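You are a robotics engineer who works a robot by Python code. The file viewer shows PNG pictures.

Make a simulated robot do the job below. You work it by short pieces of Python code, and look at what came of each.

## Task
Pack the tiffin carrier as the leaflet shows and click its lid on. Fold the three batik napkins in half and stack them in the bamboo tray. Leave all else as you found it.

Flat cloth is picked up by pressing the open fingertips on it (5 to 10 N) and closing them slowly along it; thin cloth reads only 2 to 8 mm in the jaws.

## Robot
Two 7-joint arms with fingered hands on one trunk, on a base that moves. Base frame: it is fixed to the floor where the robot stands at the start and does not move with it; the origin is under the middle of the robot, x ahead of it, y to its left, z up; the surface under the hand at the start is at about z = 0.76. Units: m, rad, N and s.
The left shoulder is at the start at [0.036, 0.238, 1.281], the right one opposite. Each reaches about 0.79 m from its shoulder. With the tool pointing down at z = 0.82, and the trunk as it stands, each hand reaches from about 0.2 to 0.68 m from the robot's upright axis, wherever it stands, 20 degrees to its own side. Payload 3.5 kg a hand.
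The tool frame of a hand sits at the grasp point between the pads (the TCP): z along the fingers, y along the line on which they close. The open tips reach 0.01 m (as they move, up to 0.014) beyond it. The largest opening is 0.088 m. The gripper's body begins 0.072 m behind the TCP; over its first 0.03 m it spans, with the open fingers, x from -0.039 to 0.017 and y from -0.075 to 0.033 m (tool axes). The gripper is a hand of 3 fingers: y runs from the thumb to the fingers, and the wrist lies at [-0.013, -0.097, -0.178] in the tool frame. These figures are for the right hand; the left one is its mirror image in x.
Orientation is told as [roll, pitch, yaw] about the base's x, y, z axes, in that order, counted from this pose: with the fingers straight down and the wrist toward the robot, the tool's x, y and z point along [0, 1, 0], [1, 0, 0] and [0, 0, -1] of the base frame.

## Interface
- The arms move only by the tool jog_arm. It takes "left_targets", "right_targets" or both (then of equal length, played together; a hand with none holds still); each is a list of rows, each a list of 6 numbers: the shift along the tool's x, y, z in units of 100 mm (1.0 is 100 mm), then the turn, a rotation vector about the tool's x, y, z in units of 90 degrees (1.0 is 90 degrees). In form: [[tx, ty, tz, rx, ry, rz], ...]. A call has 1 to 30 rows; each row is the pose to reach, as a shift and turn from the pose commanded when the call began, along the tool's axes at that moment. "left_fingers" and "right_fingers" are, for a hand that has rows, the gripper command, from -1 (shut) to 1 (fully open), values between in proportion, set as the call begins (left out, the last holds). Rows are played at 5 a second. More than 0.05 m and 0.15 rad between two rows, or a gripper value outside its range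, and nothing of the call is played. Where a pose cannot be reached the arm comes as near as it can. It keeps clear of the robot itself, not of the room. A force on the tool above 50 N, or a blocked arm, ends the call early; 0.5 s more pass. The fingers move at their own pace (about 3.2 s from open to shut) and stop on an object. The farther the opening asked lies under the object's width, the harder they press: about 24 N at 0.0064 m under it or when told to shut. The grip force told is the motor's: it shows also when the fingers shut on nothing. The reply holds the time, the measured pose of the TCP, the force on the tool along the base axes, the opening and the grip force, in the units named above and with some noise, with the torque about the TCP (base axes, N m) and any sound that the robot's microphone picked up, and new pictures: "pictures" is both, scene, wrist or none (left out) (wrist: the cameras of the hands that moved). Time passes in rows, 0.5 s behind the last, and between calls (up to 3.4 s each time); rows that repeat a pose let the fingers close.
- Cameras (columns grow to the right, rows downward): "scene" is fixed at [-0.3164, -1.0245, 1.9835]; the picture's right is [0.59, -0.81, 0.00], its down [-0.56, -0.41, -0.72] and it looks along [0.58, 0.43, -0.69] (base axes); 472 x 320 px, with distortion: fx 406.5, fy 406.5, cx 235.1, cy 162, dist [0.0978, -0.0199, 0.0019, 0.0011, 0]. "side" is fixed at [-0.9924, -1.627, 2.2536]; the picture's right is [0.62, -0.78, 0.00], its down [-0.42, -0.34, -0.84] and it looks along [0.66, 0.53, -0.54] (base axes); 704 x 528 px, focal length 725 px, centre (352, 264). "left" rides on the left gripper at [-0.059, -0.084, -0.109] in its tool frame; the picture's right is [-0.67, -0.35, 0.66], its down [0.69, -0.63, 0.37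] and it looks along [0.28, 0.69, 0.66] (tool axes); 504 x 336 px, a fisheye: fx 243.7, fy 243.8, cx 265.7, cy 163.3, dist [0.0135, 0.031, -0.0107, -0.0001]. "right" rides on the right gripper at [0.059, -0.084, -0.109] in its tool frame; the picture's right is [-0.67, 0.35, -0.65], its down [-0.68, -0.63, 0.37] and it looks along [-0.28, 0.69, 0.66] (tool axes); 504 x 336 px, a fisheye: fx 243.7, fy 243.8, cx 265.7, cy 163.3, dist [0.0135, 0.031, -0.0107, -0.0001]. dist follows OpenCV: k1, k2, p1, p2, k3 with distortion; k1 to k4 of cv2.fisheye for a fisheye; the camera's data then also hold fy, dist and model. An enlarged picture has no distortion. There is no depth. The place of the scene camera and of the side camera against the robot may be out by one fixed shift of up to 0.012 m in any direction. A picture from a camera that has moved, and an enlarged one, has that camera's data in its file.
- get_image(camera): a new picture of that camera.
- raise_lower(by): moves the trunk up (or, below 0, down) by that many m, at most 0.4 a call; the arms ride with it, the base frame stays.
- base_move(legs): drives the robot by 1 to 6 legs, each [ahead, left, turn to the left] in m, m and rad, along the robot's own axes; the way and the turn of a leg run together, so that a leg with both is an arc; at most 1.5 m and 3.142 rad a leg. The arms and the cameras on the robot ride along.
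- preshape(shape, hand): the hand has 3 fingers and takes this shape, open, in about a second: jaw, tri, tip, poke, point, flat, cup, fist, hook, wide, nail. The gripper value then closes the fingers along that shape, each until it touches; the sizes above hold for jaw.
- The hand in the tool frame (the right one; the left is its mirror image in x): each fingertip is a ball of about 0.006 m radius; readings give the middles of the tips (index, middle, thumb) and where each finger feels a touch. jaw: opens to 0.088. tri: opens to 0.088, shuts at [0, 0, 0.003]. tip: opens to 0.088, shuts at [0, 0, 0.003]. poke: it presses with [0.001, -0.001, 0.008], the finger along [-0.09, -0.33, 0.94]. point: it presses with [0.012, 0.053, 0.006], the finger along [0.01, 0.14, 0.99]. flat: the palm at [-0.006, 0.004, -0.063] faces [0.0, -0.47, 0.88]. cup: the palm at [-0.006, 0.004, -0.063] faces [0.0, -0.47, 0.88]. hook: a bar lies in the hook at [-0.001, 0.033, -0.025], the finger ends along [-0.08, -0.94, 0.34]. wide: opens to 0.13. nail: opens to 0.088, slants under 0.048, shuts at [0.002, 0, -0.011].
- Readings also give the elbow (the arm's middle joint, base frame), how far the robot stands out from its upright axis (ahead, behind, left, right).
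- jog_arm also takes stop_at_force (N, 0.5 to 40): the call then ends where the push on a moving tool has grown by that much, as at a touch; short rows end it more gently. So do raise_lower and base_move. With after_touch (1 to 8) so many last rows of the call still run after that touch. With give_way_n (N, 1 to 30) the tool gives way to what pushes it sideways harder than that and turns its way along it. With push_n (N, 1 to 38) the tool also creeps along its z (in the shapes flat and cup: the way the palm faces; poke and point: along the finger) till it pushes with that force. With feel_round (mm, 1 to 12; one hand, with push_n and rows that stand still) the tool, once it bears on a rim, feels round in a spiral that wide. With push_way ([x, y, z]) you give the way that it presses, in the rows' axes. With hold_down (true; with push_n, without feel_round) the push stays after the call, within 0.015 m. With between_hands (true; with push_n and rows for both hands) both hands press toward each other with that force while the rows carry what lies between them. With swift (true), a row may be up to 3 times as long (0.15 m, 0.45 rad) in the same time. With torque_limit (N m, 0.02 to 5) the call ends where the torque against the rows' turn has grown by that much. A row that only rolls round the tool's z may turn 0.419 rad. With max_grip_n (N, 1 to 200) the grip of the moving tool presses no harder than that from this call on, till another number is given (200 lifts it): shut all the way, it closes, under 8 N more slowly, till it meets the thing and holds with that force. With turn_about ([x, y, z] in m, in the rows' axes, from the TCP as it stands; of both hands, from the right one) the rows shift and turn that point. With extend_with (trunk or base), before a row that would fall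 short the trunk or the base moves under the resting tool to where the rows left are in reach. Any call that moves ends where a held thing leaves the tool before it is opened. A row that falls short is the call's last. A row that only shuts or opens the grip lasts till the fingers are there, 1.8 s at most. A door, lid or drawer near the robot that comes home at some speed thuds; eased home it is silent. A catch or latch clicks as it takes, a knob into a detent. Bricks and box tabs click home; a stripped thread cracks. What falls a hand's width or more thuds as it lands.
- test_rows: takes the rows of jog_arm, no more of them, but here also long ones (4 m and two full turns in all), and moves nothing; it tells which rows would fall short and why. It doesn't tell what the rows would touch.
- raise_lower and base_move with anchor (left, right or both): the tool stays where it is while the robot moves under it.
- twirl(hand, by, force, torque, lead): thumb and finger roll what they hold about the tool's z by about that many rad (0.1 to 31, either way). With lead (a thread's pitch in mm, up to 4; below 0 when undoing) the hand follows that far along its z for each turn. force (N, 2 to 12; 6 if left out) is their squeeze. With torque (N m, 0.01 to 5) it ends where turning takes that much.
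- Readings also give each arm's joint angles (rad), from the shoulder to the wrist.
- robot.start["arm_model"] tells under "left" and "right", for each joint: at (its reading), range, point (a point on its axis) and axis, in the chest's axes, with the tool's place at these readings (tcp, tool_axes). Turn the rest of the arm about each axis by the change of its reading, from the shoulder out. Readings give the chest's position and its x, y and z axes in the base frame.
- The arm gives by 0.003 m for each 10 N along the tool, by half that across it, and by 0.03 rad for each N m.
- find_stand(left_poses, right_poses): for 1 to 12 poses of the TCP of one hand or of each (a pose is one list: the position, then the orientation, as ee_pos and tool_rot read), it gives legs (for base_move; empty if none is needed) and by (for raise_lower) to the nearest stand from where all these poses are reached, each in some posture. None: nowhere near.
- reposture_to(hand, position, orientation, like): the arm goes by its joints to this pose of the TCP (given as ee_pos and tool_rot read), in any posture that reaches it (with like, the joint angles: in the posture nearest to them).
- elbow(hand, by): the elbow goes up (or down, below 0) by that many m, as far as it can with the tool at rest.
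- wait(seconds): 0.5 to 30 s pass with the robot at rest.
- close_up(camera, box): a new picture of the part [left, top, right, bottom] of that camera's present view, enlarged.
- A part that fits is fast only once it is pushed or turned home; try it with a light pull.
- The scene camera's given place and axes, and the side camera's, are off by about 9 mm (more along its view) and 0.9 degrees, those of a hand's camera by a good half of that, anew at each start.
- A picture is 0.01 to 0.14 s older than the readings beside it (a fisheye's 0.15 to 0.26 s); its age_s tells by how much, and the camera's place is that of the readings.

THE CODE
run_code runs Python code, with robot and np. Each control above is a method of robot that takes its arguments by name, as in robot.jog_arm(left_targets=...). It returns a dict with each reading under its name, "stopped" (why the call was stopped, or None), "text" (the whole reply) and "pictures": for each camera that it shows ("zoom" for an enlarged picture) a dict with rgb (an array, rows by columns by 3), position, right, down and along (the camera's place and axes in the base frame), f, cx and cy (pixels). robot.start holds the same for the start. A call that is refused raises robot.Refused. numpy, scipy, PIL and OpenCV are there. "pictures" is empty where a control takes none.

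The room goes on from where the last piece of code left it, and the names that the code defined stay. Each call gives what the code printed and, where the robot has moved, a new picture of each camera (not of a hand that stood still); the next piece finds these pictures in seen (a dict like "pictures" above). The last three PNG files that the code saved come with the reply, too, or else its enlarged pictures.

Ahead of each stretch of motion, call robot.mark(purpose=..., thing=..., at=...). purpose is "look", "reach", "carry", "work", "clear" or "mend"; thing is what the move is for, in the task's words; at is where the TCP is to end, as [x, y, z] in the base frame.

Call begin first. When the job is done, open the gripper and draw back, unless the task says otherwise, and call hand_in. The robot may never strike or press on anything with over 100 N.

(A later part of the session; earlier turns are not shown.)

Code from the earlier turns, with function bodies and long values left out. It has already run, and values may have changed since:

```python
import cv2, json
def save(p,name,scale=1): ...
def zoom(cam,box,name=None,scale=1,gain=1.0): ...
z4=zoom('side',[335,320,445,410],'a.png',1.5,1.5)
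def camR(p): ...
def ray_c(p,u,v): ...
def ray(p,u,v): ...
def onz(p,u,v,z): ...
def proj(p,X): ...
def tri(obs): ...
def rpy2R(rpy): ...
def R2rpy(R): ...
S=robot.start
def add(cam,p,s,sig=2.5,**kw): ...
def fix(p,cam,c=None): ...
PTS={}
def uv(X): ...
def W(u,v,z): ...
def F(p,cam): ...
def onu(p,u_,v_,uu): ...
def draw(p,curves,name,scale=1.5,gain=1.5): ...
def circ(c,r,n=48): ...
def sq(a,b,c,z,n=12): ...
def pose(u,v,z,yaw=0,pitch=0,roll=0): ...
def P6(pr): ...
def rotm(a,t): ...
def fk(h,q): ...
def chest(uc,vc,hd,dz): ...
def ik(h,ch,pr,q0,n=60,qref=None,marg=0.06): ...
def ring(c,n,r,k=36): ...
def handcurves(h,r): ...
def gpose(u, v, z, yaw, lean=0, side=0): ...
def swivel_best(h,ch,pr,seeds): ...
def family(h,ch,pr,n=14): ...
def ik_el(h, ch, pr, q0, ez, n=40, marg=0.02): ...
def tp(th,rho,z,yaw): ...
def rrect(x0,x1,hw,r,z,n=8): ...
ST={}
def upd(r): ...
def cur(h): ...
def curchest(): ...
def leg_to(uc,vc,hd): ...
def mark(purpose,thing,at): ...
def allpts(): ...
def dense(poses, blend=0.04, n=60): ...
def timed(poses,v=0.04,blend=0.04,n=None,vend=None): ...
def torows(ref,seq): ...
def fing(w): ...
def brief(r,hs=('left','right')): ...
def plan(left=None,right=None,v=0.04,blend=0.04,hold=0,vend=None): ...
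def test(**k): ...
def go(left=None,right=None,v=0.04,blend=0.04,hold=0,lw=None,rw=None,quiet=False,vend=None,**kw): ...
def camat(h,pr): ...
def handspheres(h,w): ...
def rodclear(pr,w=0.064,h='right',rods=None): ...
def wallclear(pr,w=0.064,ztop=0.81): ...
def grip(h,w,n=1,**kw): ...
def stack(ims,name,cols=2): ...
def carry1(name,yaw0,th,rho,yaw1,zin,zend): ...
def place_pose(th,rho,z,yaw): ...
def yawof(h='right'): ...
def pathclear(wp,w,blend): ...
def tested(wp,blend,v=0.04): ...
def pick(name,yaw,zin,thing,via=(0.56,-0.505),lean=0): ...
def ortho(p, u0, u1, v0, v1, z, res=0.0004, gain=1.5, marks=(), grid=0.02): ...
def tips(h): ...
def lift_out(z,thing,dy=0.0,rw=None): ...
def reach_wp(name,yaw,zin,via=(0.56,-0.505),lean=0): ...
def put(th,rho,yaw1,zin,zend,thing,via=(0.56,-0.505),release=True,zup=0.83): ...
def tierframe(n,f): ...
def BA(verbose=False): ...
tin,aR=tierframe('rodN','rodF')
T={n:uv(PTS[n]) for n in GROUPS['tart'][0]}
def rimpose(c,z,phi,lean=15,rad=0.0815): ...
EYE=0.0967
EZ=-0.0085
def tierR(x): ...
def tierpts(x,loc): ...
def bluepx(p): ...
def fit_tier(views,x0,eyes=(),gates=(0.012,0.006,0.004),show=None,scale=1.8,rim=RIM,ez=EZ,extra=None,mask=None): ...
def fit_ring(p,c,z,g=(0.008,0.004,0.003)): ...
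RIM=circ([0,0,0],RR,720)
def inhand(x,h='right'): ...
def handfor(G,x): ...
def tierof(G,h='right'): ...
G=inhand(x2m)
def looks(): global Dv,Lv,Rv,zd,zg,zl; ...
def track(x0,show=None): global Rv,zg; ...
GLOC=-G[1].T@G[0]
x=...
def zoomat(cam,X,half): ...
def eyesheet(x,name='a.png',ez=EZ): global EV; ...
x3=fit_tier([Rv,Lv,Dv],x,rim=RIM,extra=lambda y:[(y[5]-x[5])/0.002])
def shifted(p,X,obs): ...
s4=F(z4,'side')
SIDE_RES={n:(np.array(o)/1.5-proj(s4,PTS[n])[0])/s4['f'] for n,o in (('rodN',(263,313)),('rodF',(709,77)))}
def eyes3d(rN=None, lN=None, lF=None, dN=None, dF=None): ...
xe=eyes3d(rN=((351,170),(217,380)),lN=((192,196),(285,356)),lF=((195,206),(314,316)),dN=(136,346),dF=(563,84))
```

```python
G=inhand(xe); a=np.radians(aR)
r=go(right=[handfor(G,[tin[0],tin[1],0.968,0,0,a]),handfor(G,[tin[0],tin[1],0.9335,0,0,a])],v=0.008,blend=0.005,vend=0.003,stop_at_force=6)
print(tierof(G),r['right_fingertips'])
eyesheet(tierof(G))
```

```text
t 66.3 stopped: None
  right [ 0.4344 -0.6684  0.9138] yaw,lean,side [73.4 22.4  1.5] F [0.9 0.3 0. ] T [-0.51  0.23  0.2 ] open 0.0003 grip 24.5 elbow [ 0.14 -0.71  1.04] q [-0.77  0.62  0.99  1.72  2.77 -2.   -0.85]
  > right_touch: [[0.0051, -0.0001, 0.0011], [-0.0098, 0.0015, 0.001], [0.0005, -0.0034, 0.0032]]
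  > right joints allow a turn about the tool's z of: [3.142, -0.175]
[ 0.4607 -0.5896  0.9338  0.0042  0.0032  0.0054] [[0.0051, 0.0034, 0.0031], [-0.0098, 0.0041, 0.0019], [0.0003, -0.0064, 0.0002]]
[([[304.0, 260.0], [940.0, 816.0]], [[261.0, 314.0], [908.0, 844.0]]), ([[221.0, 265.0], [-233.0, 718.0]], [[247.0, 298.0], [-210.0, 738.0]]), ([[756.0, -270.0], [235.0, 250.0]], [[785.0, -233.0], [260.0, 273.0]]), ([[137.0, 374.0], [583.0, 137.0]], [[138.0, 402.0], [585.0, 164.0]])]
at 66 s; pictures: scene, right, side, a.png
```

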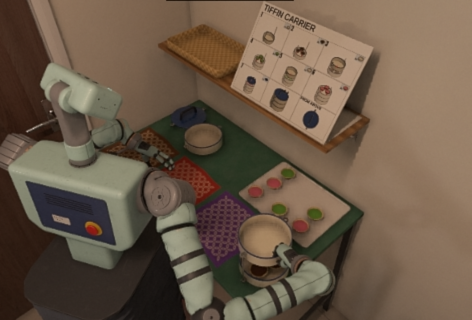

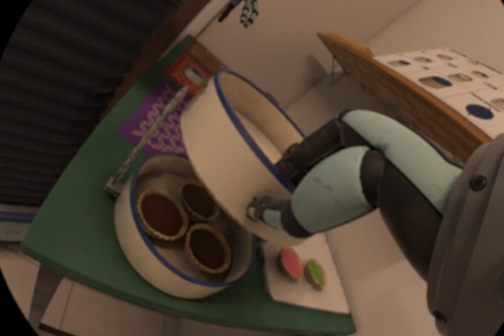

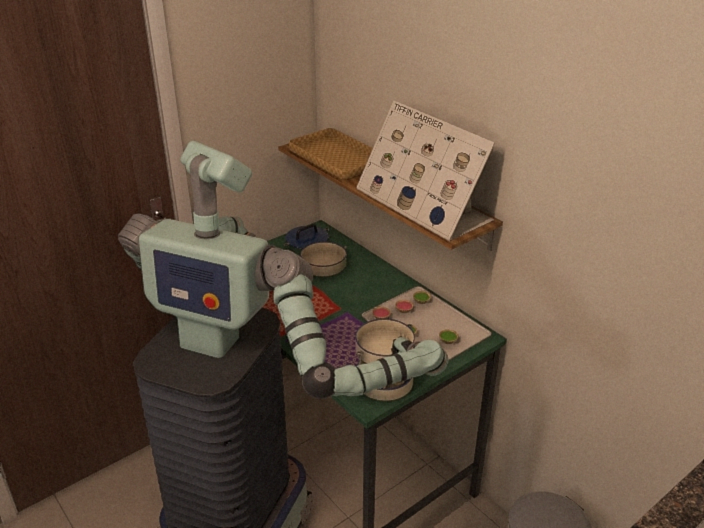

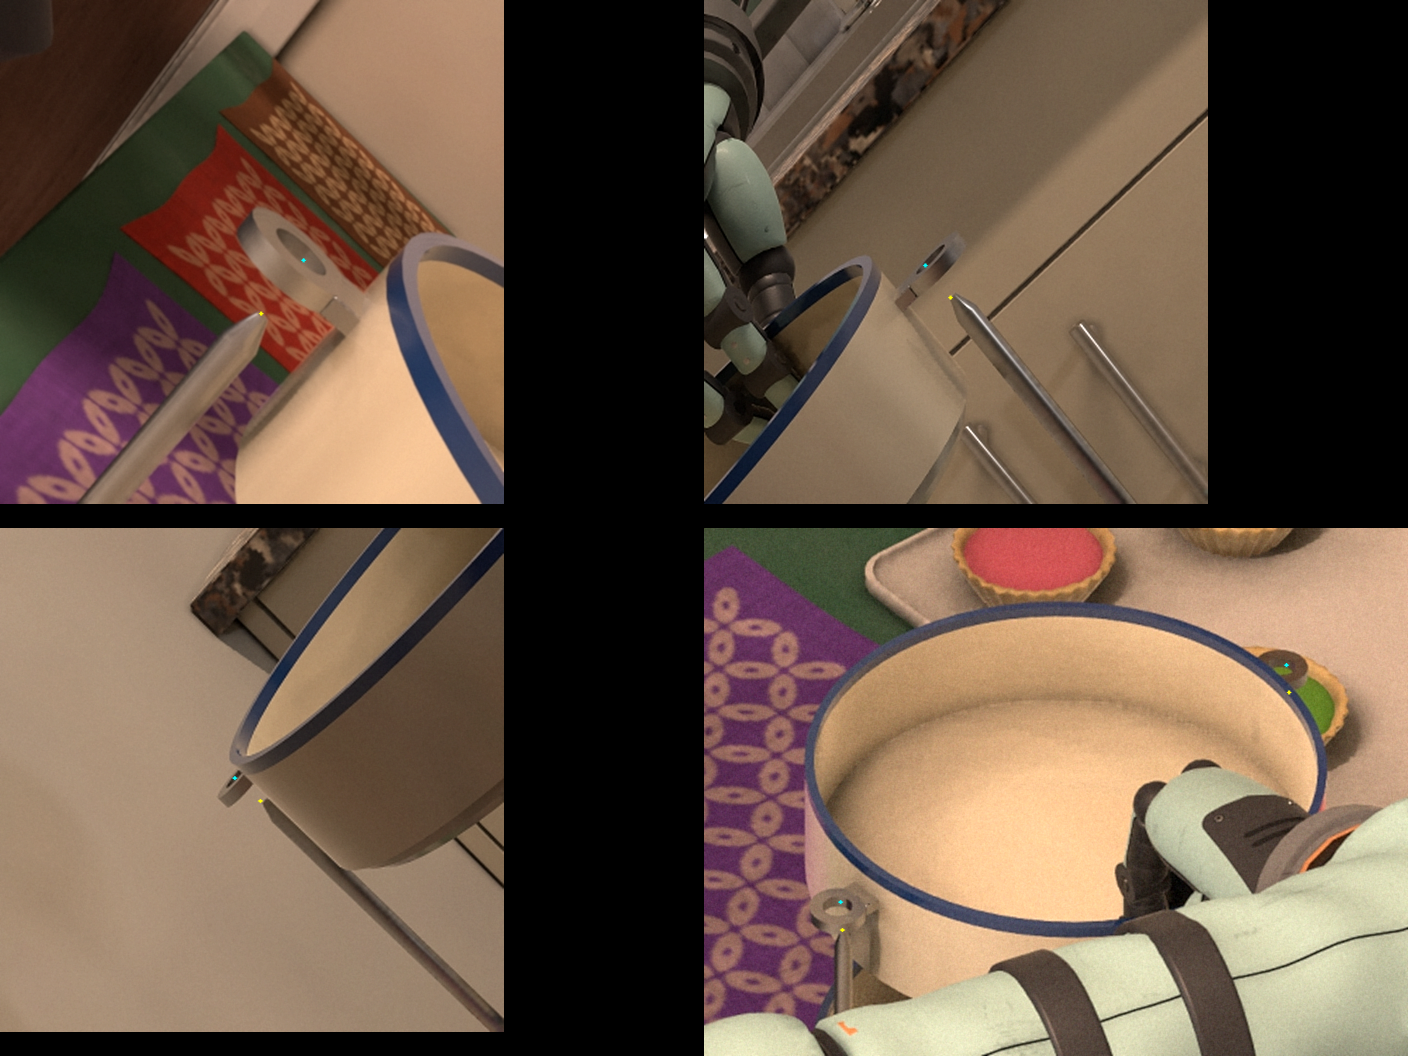

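```python
xe=eyes3d(rN=((301,252),(262,314)),lN=((225,264),(250,298)),lF=((232,254),(264,275)),dN=(134,378),dF=(577,137))
looks(); x3=fit_tier([Rv,Lv,Dv],tierof(G),rim=RIM,extra=lambda y:[(y[5]-xe[5])/0.002]); xe[3]=x3[3]; print(xe,tin)
```

```text
rodN eyelet minus tip (mm) [-1.4  0.6 11.4] [0.0006, 0.0009, 0.0012]
rodF eyelet minus tip (mm) [-0.5  3.8 11.2] [0.0012, 0.0012]
span 0.19440816211522274 yaw 0.9985048808305822 pitch 0.06654413417390434
tier [ 0.4588 -0.5886  0.9336] roll,pitch,yaw [-0.59  0.33  1.  ] rms 0.59 [61, 75, 101]
[ 0.4601 -0.5885  0.934  -0.0104  0.0012  0.0174] [ 0.461  -0.5907  0.9142]
at 66 s; pictures: 146_zoom.png, 147_zoom.png, 148_zoom.png
```

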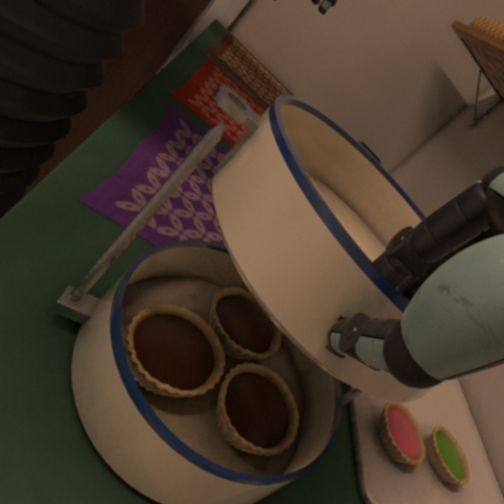

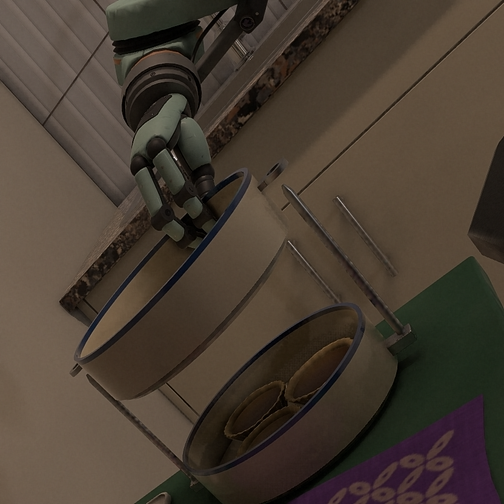

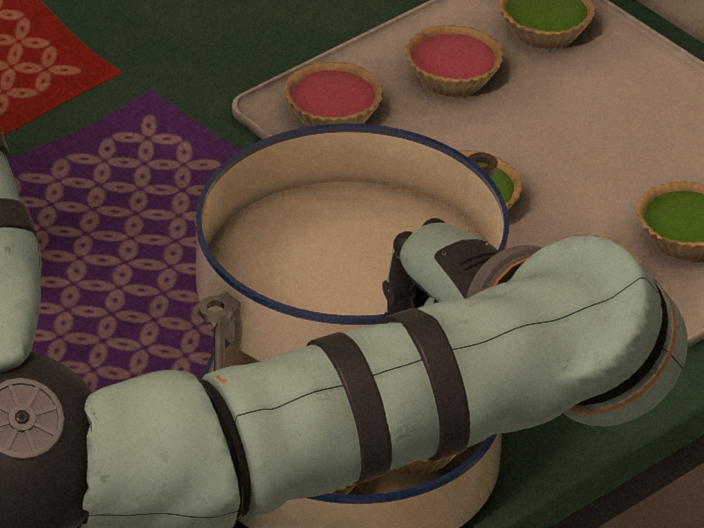

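```python
G=inhand(xe)
r=go(right=[handfor(G,[tin[0],tin[1],0.932,0,0,a]),handfor(G,[tin[0],tin[1],0.908,0,0,a])],v=0.004,blend=0.001,vend=0.003,stop_at_force=6)
print(tierof(G),r['right_fingertips'])
eyesheet(tierof(G))
```

```text
t 68.2 stopped: None
  right [ 0.4338 -0.6702  0.887 ] yaw,lean,side [72.4 23.   1.8] F [ 0.7  0.9 -2.1] T [-0.29  0.04 -0.15] open 0.0007 grip 23.8 elbow [ 0.14 -0.7   1.02] q [-0.73  0.58  0.96  1.66  2.72 -2.01 -0.89]
  > right_touch: [[0.0048, 0.0001, 0.0011], [-0.0087, 0.0006, 0.0006], [0.0, -0.0034, 0.0029]]
  > right joints allow a turn about the tool's z of: [3.142, -0.349]
[ 0.4608 -0.591   0.9081  0.0006  0.0025  0.0014] [[0.0051, 0.0034, 0.0031], [-0.0086, 0.0041, 0.0018], [0.0003, -0.0064, 0.0002]]
[([[250.0, 321.0], [869.0, 856.0]], [[308.0, 253.0], [916.0, 824.0]]), ([[251.0, 295.0], [-216.0, 731.0]], [[218.0, 254.0], [-247.0, 702.0]]), ([[790.0, -213.0], [263.0, 280.0]], [[753.0, -258.0], [228.0, 248.0]]), ([[130.0, 402.0], [574.0, 165.0]], [[130.0, 367.0], [576.0, 129.0]])]
at 68 s; pictures: scene, right, side, a.png
```

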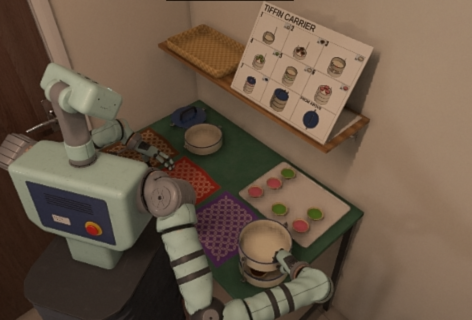

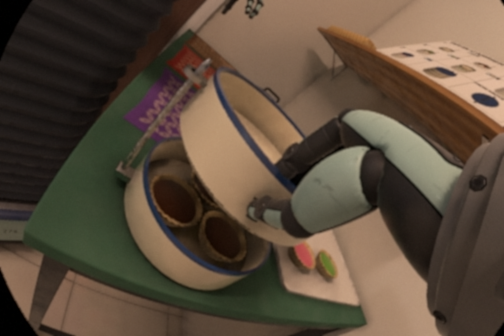

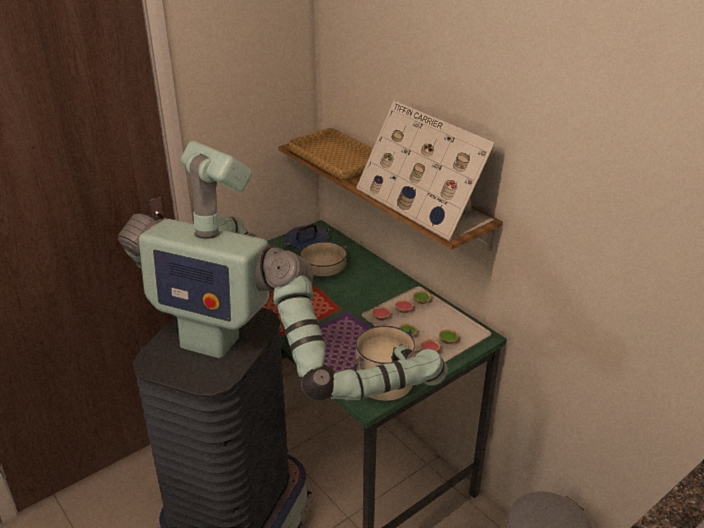

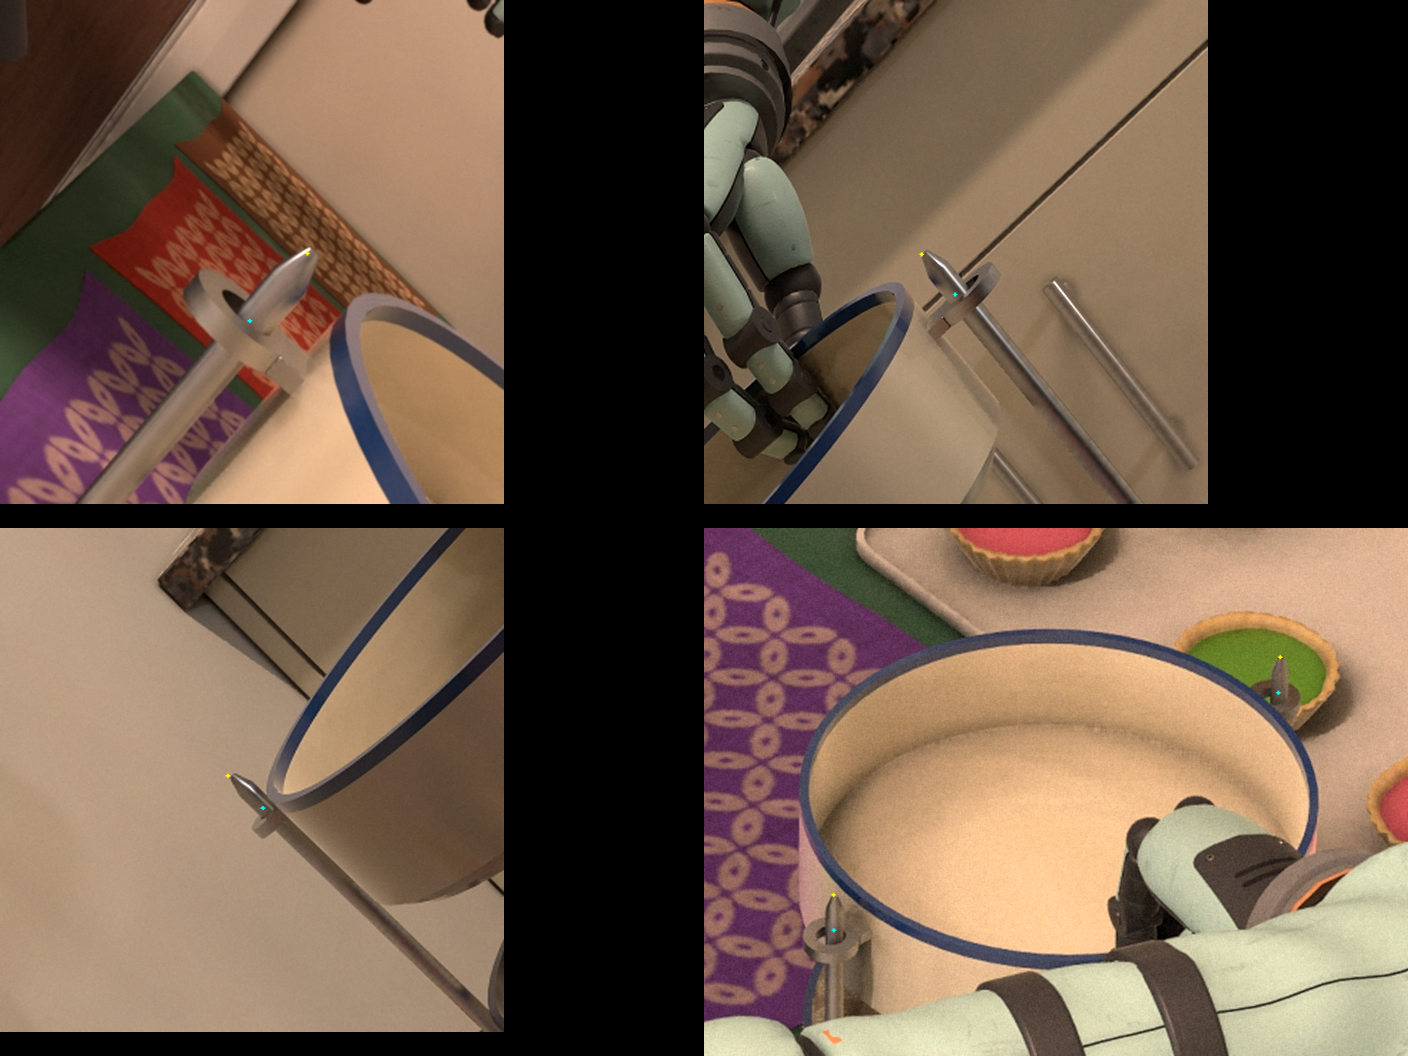

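```python
r=go(right=[handfor(G,[tin[0]+0.0005,tin[1]-0.0005,0.848,0,0,a])],v=0.005,vend=0.002,stop_at_force=6)
print(tierof(G),r['right_fingertips'])
zl=zoom('left',[285,35,385,135],'a.png',2.0,1.6); zd=zoom('side',[345,325,430,410],'b.png',1.5,1.6)
x3=fit_tier([F(zl,'left'),F(zd,'side')],tierof(G),rim=RIM)
```

```text
t 71.6 stopped: stopped in row 14 (right hand): the force on the tool changed by as much as was asked; the commanded pose now lies on the row's line, as far along as the tool got
  right [ 0.4353 -0.6708  0.8305] yaw,lean,side [72.6 23.   1.2] F [0.  0.  1.6] T [-0.4   0.03  0.1 ] open 0.0007 grip 23.7 elbow [ 0.15 -0.69  1.  ] q [-0.64  0.53  0.9   1.54  2.62 -2.03 -1.01]
  > right_touch: [[0.0042, -0.0008, 0.0006], [-0.009, 0.001, 0.0006], [0.0007, -0.0029, 0.0038]]
  > right joints allow a turn about the tool's z of: [3.142, -2.967]
  > stopped in row 14 (right hand): the force on the tool changed by as much as was asked; the commanded pose now lies on the row's line, as far along as the tool got
[ 0.4621 -0.5914  0.8516 -0.0022 -0.0062  0.0015] [[0.0051, 0.0034, 0.0031], [-0.0086, 0.0041, 0.0018], [0.0003, -0.0064, 0.0002]]
tier [ 0.4594 -0.5898  0.8503] roll,pitch,yaw [ 0.14  0.23 -0.09] rms 0.77 [105, 90]
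at 72 s; pictures: scene, right, side, a.png, b.png
```

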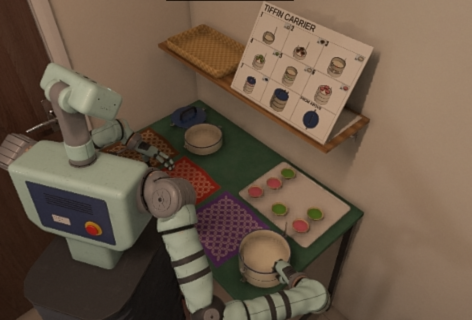

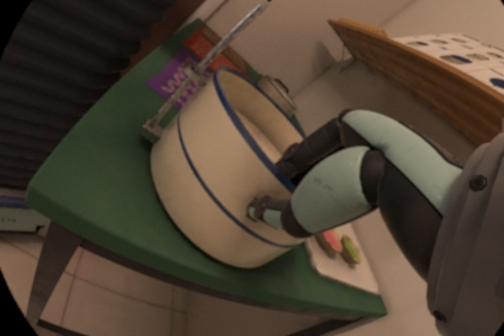

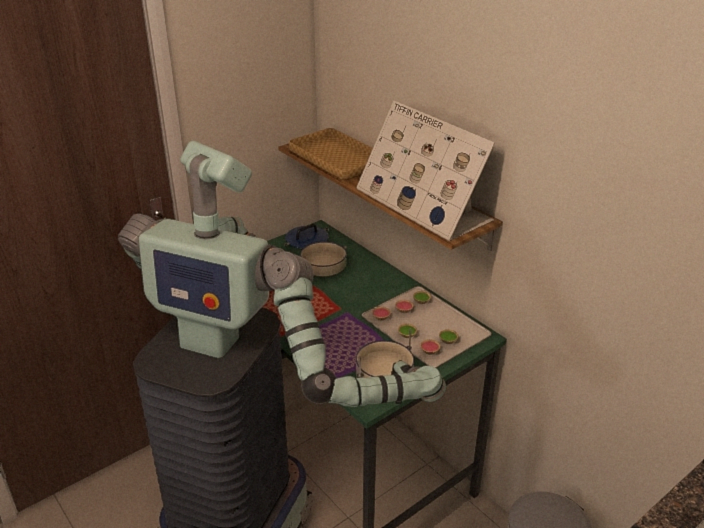

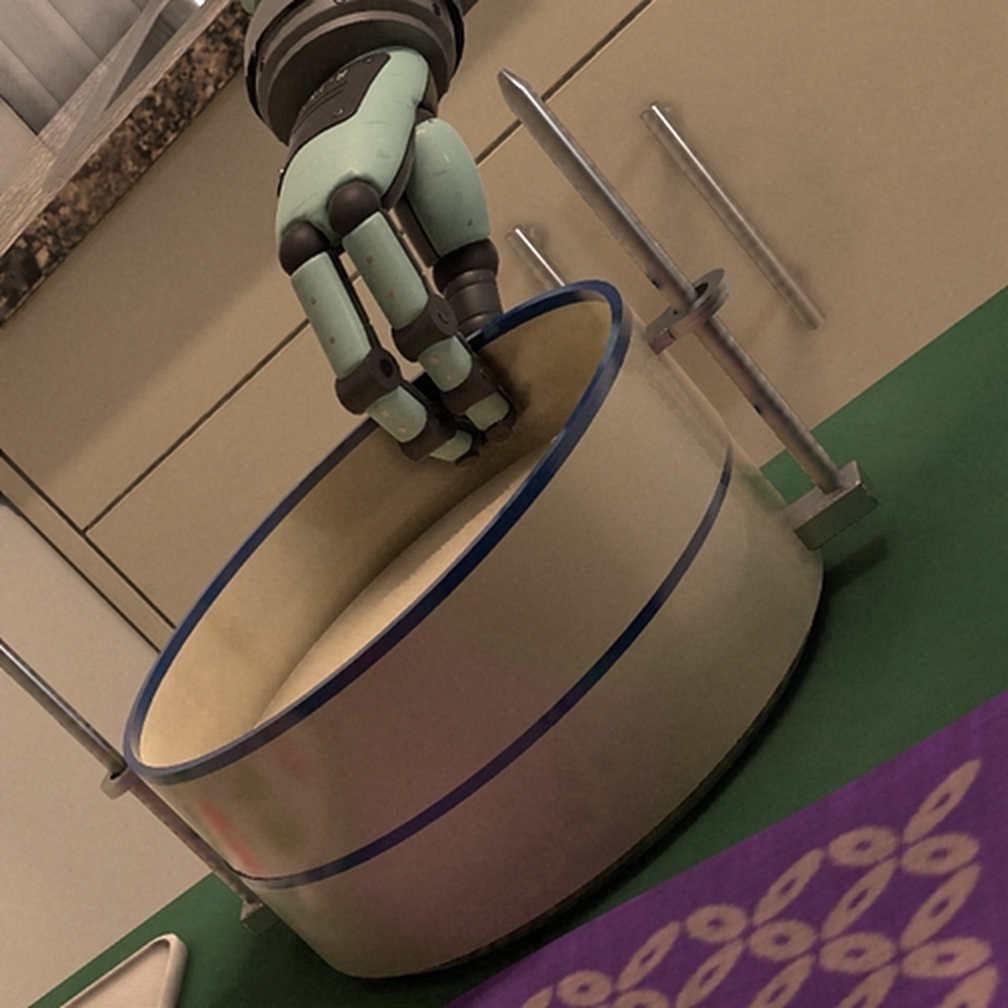

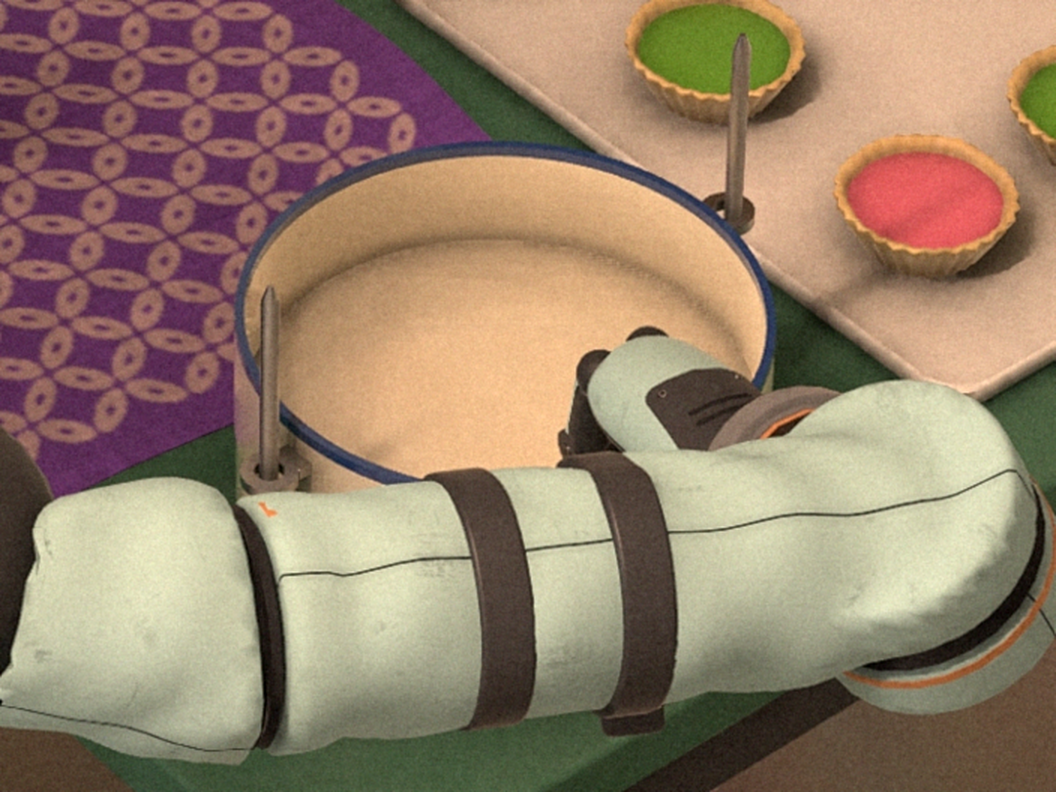

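```python
p,R=cur('right'); mark('clear','tier',p+[0,0,0.06])
r=grip('right',0.034,1)
lift_out(0.885,'tier')
def reach_wp(name,yaw,zin,via=(0.56,-0.505),lean=0):
    t=T[name].copy(); y0=yawof(); t[:2]+=0.002*np.array([-np.sin(np.radians(yaw)),np.cos(np.radians(yaw))])
    return [gpose(via[0],via[1],zin,(2*y0+yaw)/3),gpose(t[0],t[1],0.825,yaw,lean),gpose(t[0],t[1],0.7755,yaw,lean)]
r=pick('G1',27,0.90,'green tart',via=(0.51,-0.50))
z=zoom('right',[130,110,360,330],'a.png',1.5,1.4)
zs=zoom('side',[345,330,430,405],'b.png',1.3,1.5)
```

```text
t 73.2 stopped: None
  right [ 0.435  -0.6707  0.8297] yaw,lean,side [72.6 23.   1.2] F [1.5 0.  0.5] T [-0.17  0.16  0.11] open 0.0323 grip 0.1 elbow [ 0.15 -0.69  1.  ] q [-0.64  0.53  0.9   1.53  2.62 -2.03 -1.01]
  > left_mean force: [0.26, 2.61, -2.34]
  > right_mean force: [1.19, -0.01, 1.15]
  > right joints allow a turn about the tool's z of: [3.142, -2.967]
rod clearance 0.059
t 78.9 stopped: None
  right [ 0.8266 -0.3641  0.7756] yaw,lean,side [27.1  0.2  0.3] F [ 0.3 -0.1  0.1] T [-0.01  0.05  0.15] open 0.0748 grip 0.0 elbow [ 0.47 -0.5   0.98] q [ 0.61  0.59  0.08  0.97  0.92 -1.09  0.1 ]
  > right joints allow a turn about the tool's z of: [1.396, -0.524]
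  > the right forearm leant on something, up to 14 N
miss 0.0017
t 80.2 stopped: None
  right [ 0.8265 -0.3643  0.7753] yaw,lean,side [27.1  0.2  0.3] F [ 0.4 -0.2  0.1] T [0.01 0.04 0.16] open 0.0468 grip 4.2 elbow [ 0.47 -0.5   0.98] q [ 0.61  0.59  0.08  0.97  0.92 -1.09  0.1 ]
  > left_mean force: [0.05, 1.74, -1.97]
  > right_mean force: [0.24, -0.26, 0.14]
  > right_touch: [[0.0053, 0.0276, -0.0077], [-0.0094, 0.0227, 0.001], [-0.0006, -0.0289, -0.0083]]
  > right joints allow a turn about the tool's z of: [1.396, -0.524]
at 80 s; pictures: scene, right, side, a.png, b.png
```

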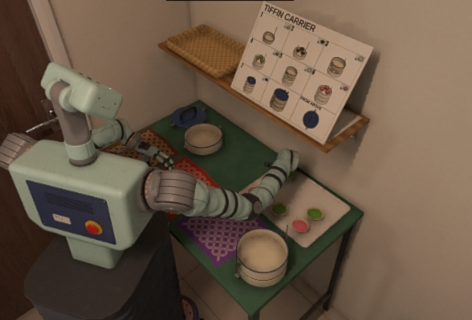

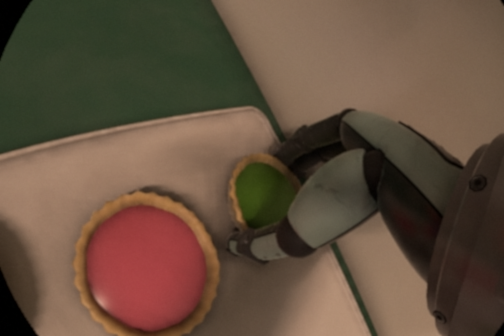

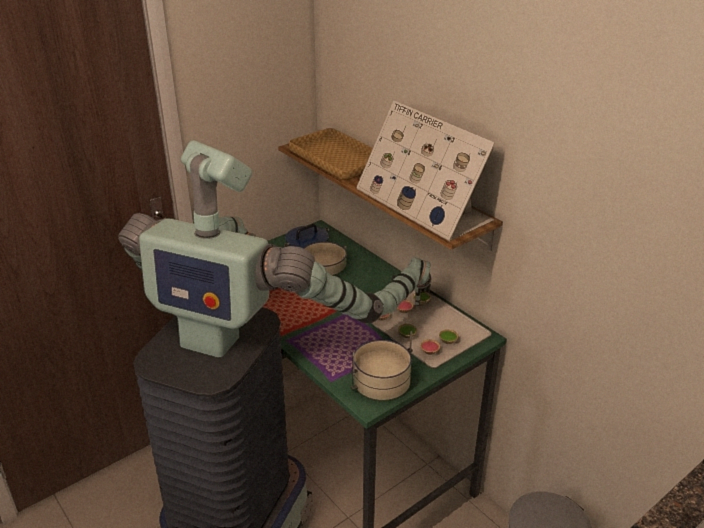

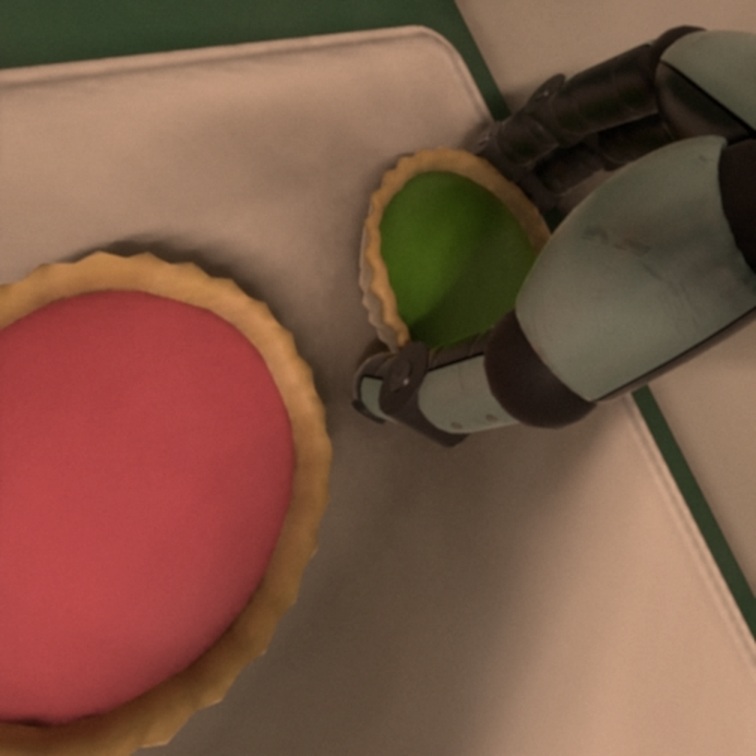

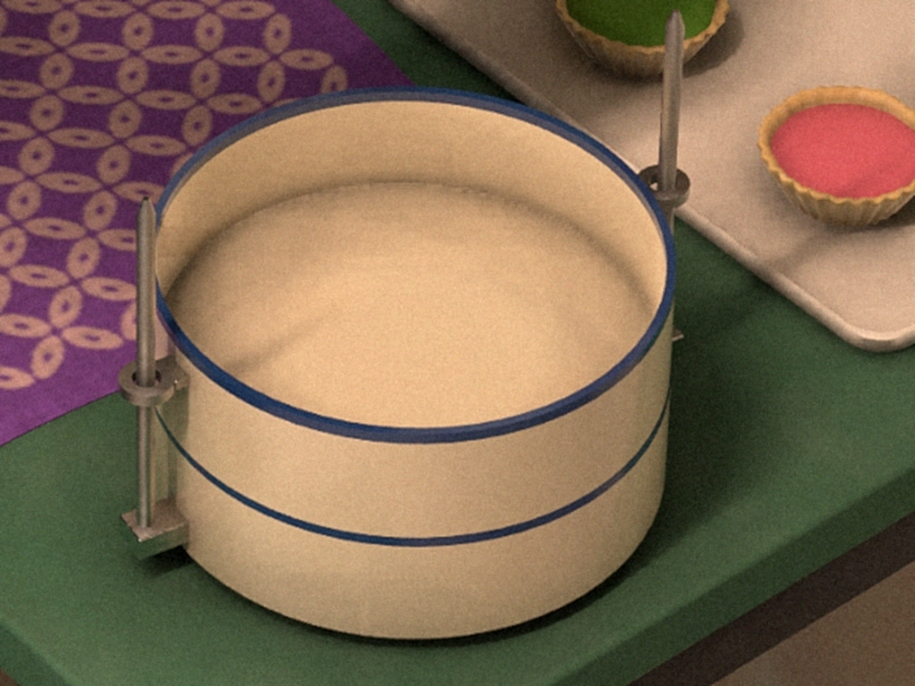

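```python
OLDROD=(PTS['rodN'].copy(),PTS['rodF'].copy())
def rodsheet(name='a.png'):
    global RV
    Rd=[PTS['rodN'],PTS['rodF']]
    RV=[zoomat('left',[Rd[0]],25),zoomat('left',[Rd[1]],25),zoomat('side',[Rd[0],Rd[1],W(tin[0],tin[1],0.8)],38),zoomat('scene',[Rd[0],Rd[1],W(tin[0],tin[1],0.8)],30)]
    ims=[]
    for p in RV:
        im=np.clip(p['rgb']*1.6,0,255).astype(np.uint8).copy()
        for X in Rd:
            q=proj(p,X)[0]-0.5
            if np.abs(q).max()<2000: cv2.circle(im,(int(q[0]*16),int(q[1]*16)),24,(255,255,0),-1,cv2.LINE_AA,4)
        o=np.zeros((528,704,3),np.uint8); o[:im.shape[0],:im.shape[1]]=im; ims.append(o)
    stack(ims,name)
rodsheet()
zl=zoom('left',[270,10,400,140],'b.png',2.0,1.6)
print(fit_ring(F(zs,'side'),tin+[0,0.008,0],0.851,(0.01,0.006,0.003)))
```

```text
[ 0.4551 -0.5821  0.0845]
at 80 s; pictures: a.png, b.png
```

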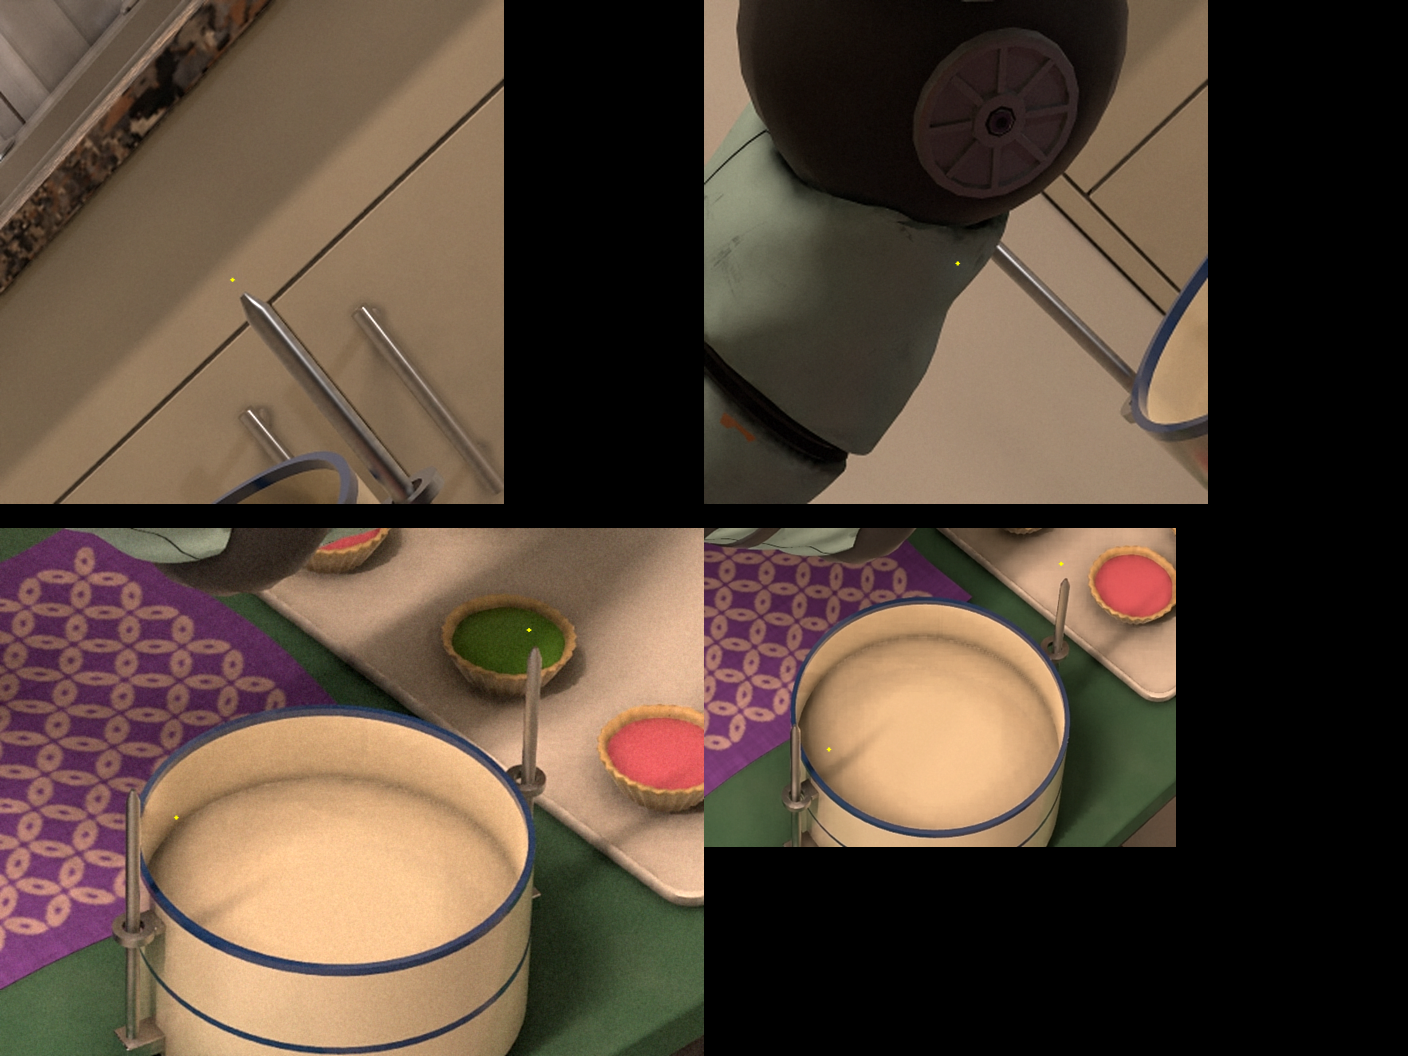

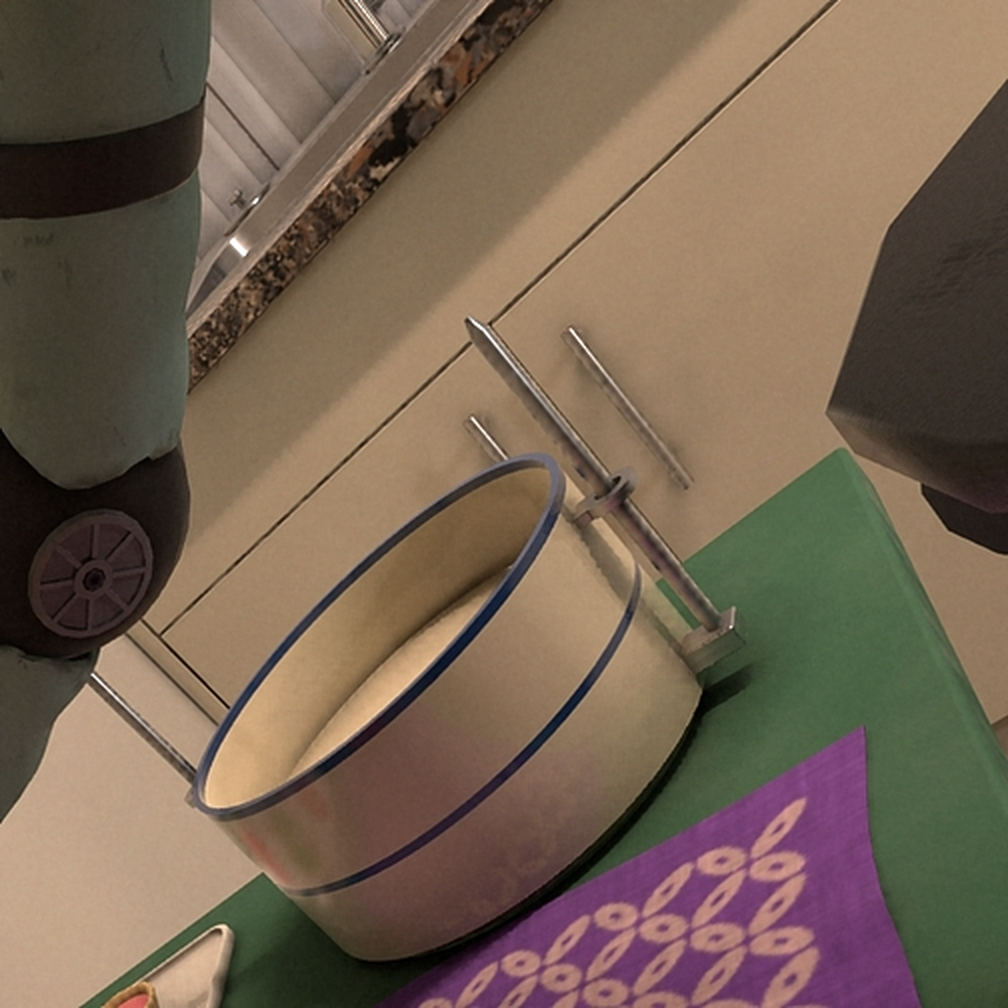

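```python
def setrods(dN,dF,p):
    global tin,aR
    for d,n in ((dN,'rodN'),(dF,'rodF')):
        q=np.array(d)-SIDE_RES[n]*p['f']; PTS[n]=onz(p,q[0],q[1],0.9142)
    tin,aR=tierframe('rodN','rodF'); print(uv(PTS['rodN']),uv(PTS['rodF']),tin,aR,np.linalg.norm(PTS['rodN']-PTS['rodF']))
setrods((134,262),(536,120),RV[2]); print(uv(onz(RV[3],93,198,0.9142)),uv(onz(RV[3],362,50,0.9142)),proj(RV[0],PTS['rodN']))
def simarm(h,seq,q0=None,ch=None):
    q=np.array(ST[h+'_joint angles'] if q0 is None else q0,float); out=[]; ch=ch or curchest()
    for pr in seq:
        q,ep,er,P=ik(h,ch,pr,q,12,marg=0.01); out.append((q,P,ep,er))
    return out
def segd(X,a,b):
    t=np.clip((X-a)@(b-a)/((b-a)@(b-a)),0,1); return np.linalg.norm(X-a-t*(b-a))
def armclear(sim):
    best=(9,None)
    for q,P,ep,er in sim:
        for t in (PTS['rodN'],PTS['rodF']):
            c=min(segd(t,P[1],P[3])-0.06,np.linalg.norm(t-P[3])-0.062,segd(t,P[3],P[5])-0.05)
            if c<best[0]: best=(round(c,3),uv(P[3]).round(2))
    return best
# replay of the path that touched, to see whether the check would have caught it
_r=(PTS['rodN'],PTS['rodF']); PTS['rodN'],PTS['rodF']=OLDROD
seq=timed([gpose(0.435,-0.6707,0.83,72.6,23),gpose(0.435,-0.6707,0.885,72.6,23),gpose(0.51,-0.50,0.90,57),gpose(0.826,-0.364,0.825,27),gpose(0.826,-0.364,0.7755,27)],0.02)
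sim=simarm('right',seq,[-0.64,0.53,0.9,1.53,2.62,-2.03,-1.01]); print(armclear(sim),sim[-1][0],uv(sim[-1][1][3]))
PTS['rodN'],PTS['rodF']=_r
```

```text
[ 0.3611 -0.5667  0.9142] [ 0.5518 -0.6011  0.9142] [ 0.4564 -0.5839  0.9142] -10.233425646411622 0.19374732071402906
[ 0.3614 -0.5669  0.9142] [ 0.552  -0.5998  0.9142] [[240.2482 295.3792]]
(np.float64(-0.014), array([ 0.38, -0.6 ,  0.96])) [ 0.6161  0.5789  0.0938  0.9491  0.9054 -1.0889  0.0861] [ 0.4687 -0.4921  0.9803]
at 80 s; pictures: none, as the robot has not moved
```

```python
def tested(wp,blend,v=0.04,need=0.02):
    sim=simarm('right',timed([cur('right')]+wp,0.02,blend)); c=armclear(sim); print('arm clearance',c,'end elbow',uv(sim[-1][1][3]).round(2),'max err',round(max(s[2] for s in sim),4),round(max(s[3] for s in sim),3))
    if c[0]<need: return False
    a=plan(right=wp,blend=blend,v=v); t=robot.test_rows(**a)['text']
    if not t.startswith('every row is in reach'): print(t); return False
    return True
mark('mend','green tart',cur('right')[0])
r=upd(robot.elbow(hand='right',by=0.11)); brief(r,['right'])
ZP2=0.7808+0.0435
r=put(192,0.041,83,0.89,ZP2,'green tart',via=(0.55,-0.49),zup=0.84)
z=zoom('right',[100,60,400,336],'a.png',1.6,1.4)
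```

```text
t 81.9 stopped: None
  right [ 0.8268 -0.3649  0.7751] yaw,lean,side [27.  -0.1  0.1] F [0.4 1.1 0.4] T [-0.22  0.1  -0.02] open 0.0412 grip 3.8 elbow [ 0.52 -0.55  1.09] q [ 0.9   1.04 -1.16  0.99  1.45 -0.55  0.44]
  > right_touch: [[0.004, 0.0216, -0.0013], [-0.0083, 0.0209, 0.0013], [0.0011, -0.0272, -0.01]]
rod clearance 0.039
arm clearance (np.float64(0.106), array([ 0.41, -0.69,  1.28])) end elbow [ 0.3  -0.73  1.26] max err 0.0646 0.184
t 87.9 stopped: None
  right [ 0.4142 -0.591   0.8241] yaw,lean,side [82.8 -0.  -0.1] F [0.8 0.4 1. ] T [-0.09  0.06  0.17] open 0.0384 grip 1.6 elbow [ 0.13 -0.69  1.02] q [-0.76  0.54  0.69  2.09  2.09 -1.74 -0.85]
  > right_touch: [[0.004, 0.0261, -0.0091], [-0.0093, 0.0202, 0.0007], [-0.0003, -0.0266, -0.0099]]
  > right joints allow a turn about the tool's z of: [1.396, -3.316]
miss [-0.0021  0.0014 -0.0002]
t 89.3 stopped: None
  right [ 0.4142 -0.5911  0.8238] yaw,lean,side [82.8 -0.  -0.1] F [0.6 0.5 0.3] T [-0.13  0.09  0.14] open 0.0699 grip 0.1 elbow [ 0.13 -0.69  1.02] q [-0.76  0.54  0.69  2.09  2.08 -1.74 -0.85]
  > left_mean force: [-0.61, 1.03, -1.2]
  > right_mean force: [0.67, 0.3, 0.67]
  > right joints allow a turn about the tool's z of: [1.396, -3.316]
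at 89 s; pictures: scene, right, side, a.png
```

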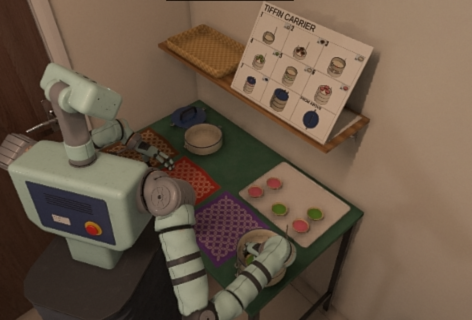

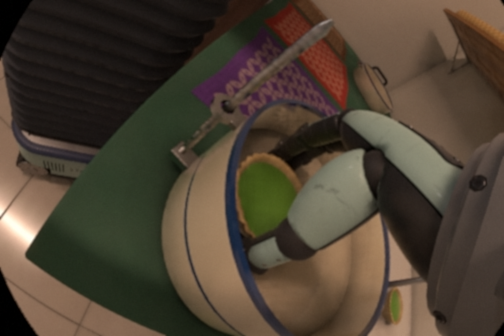

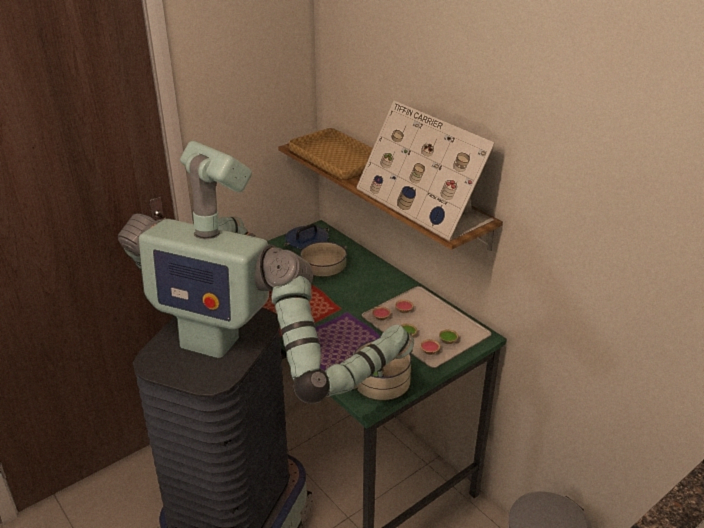

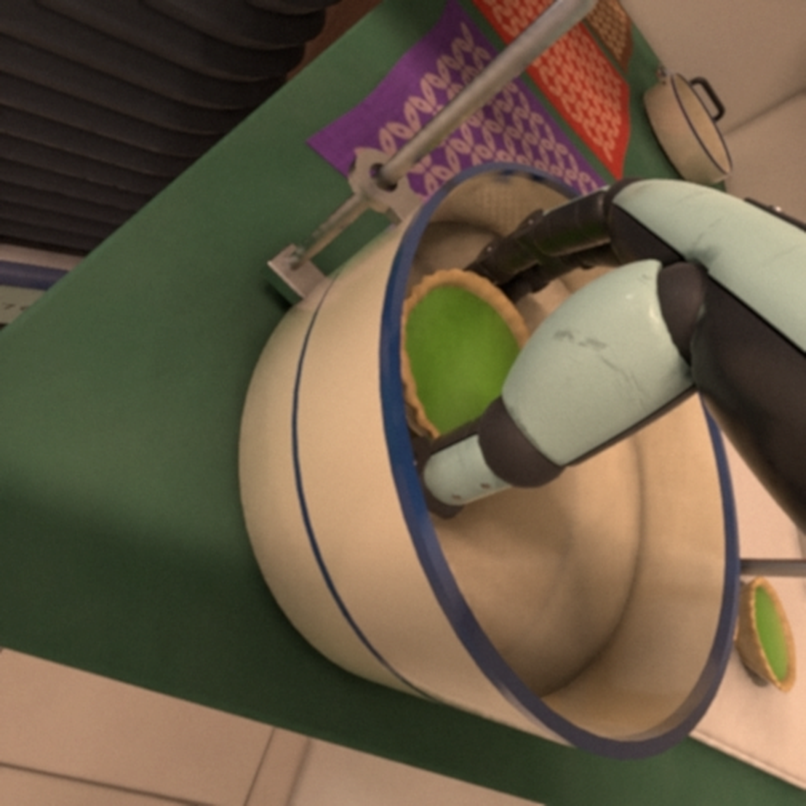

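```python
p,R=cur('right'); mark('clear','green tart',p+[0,0,0.065])
r=upd(robot.raise_lower(by=0.065)); brief(r); print(ST['chest position'],ST['trunk travel left (down, up)'])
for via in ((0.53,-0.50),(0.50,-0.48)):
    wp=reach_wp('G3',-25,0.90,via); print(pathclear(wp,0.074,[0.06,0.025]),tested(wp,[0.06,0.025]))
```

```text
t 90.7 stopped: None
  left [ 0.3793 -0.1398  1.0105] yaw,lean,side [-63.8  24.3  -0.3] F [-2.6  1.7 -1.8] T [-0.15 -0.24  0.12] open 0.0876 grip 0.1 elbow [0.1  0.2  1.11] q [ 0.83  0.76 -1.    2.08  1.72 -0.83 -0.27]
  right [ 0.4143 -0.5908  0.888 ] yaw,lean,side [82.7 -0.   0.1] F [ 0.6  0.4 -0.4] T [-0.15 -0.09  0.04] open 0.0692 grip 0.1 elbow [ 0.15 -0.75  1.16] q [-0.95  0.87  0.49  2.06  2.08 -1.26 -1.02]
[0.0108, -0.2874, 1.2485] [-0.324, 0.131]
arm clearance (np.float64(0.025), array([ 0.37, -0.58,  1.01])) end elbow [ 0.37 -0.58  1.01] max err 0.0001 0.0
0.047 True
arm clearance (np.float64(0.025), array([ 0.37, -0.58,  1.01])) end elbow [ 0.37 -0.58  1.01] max err 0.0001 0.0
0.05 True
at 91 s; pictures: scene, right, left, side
```

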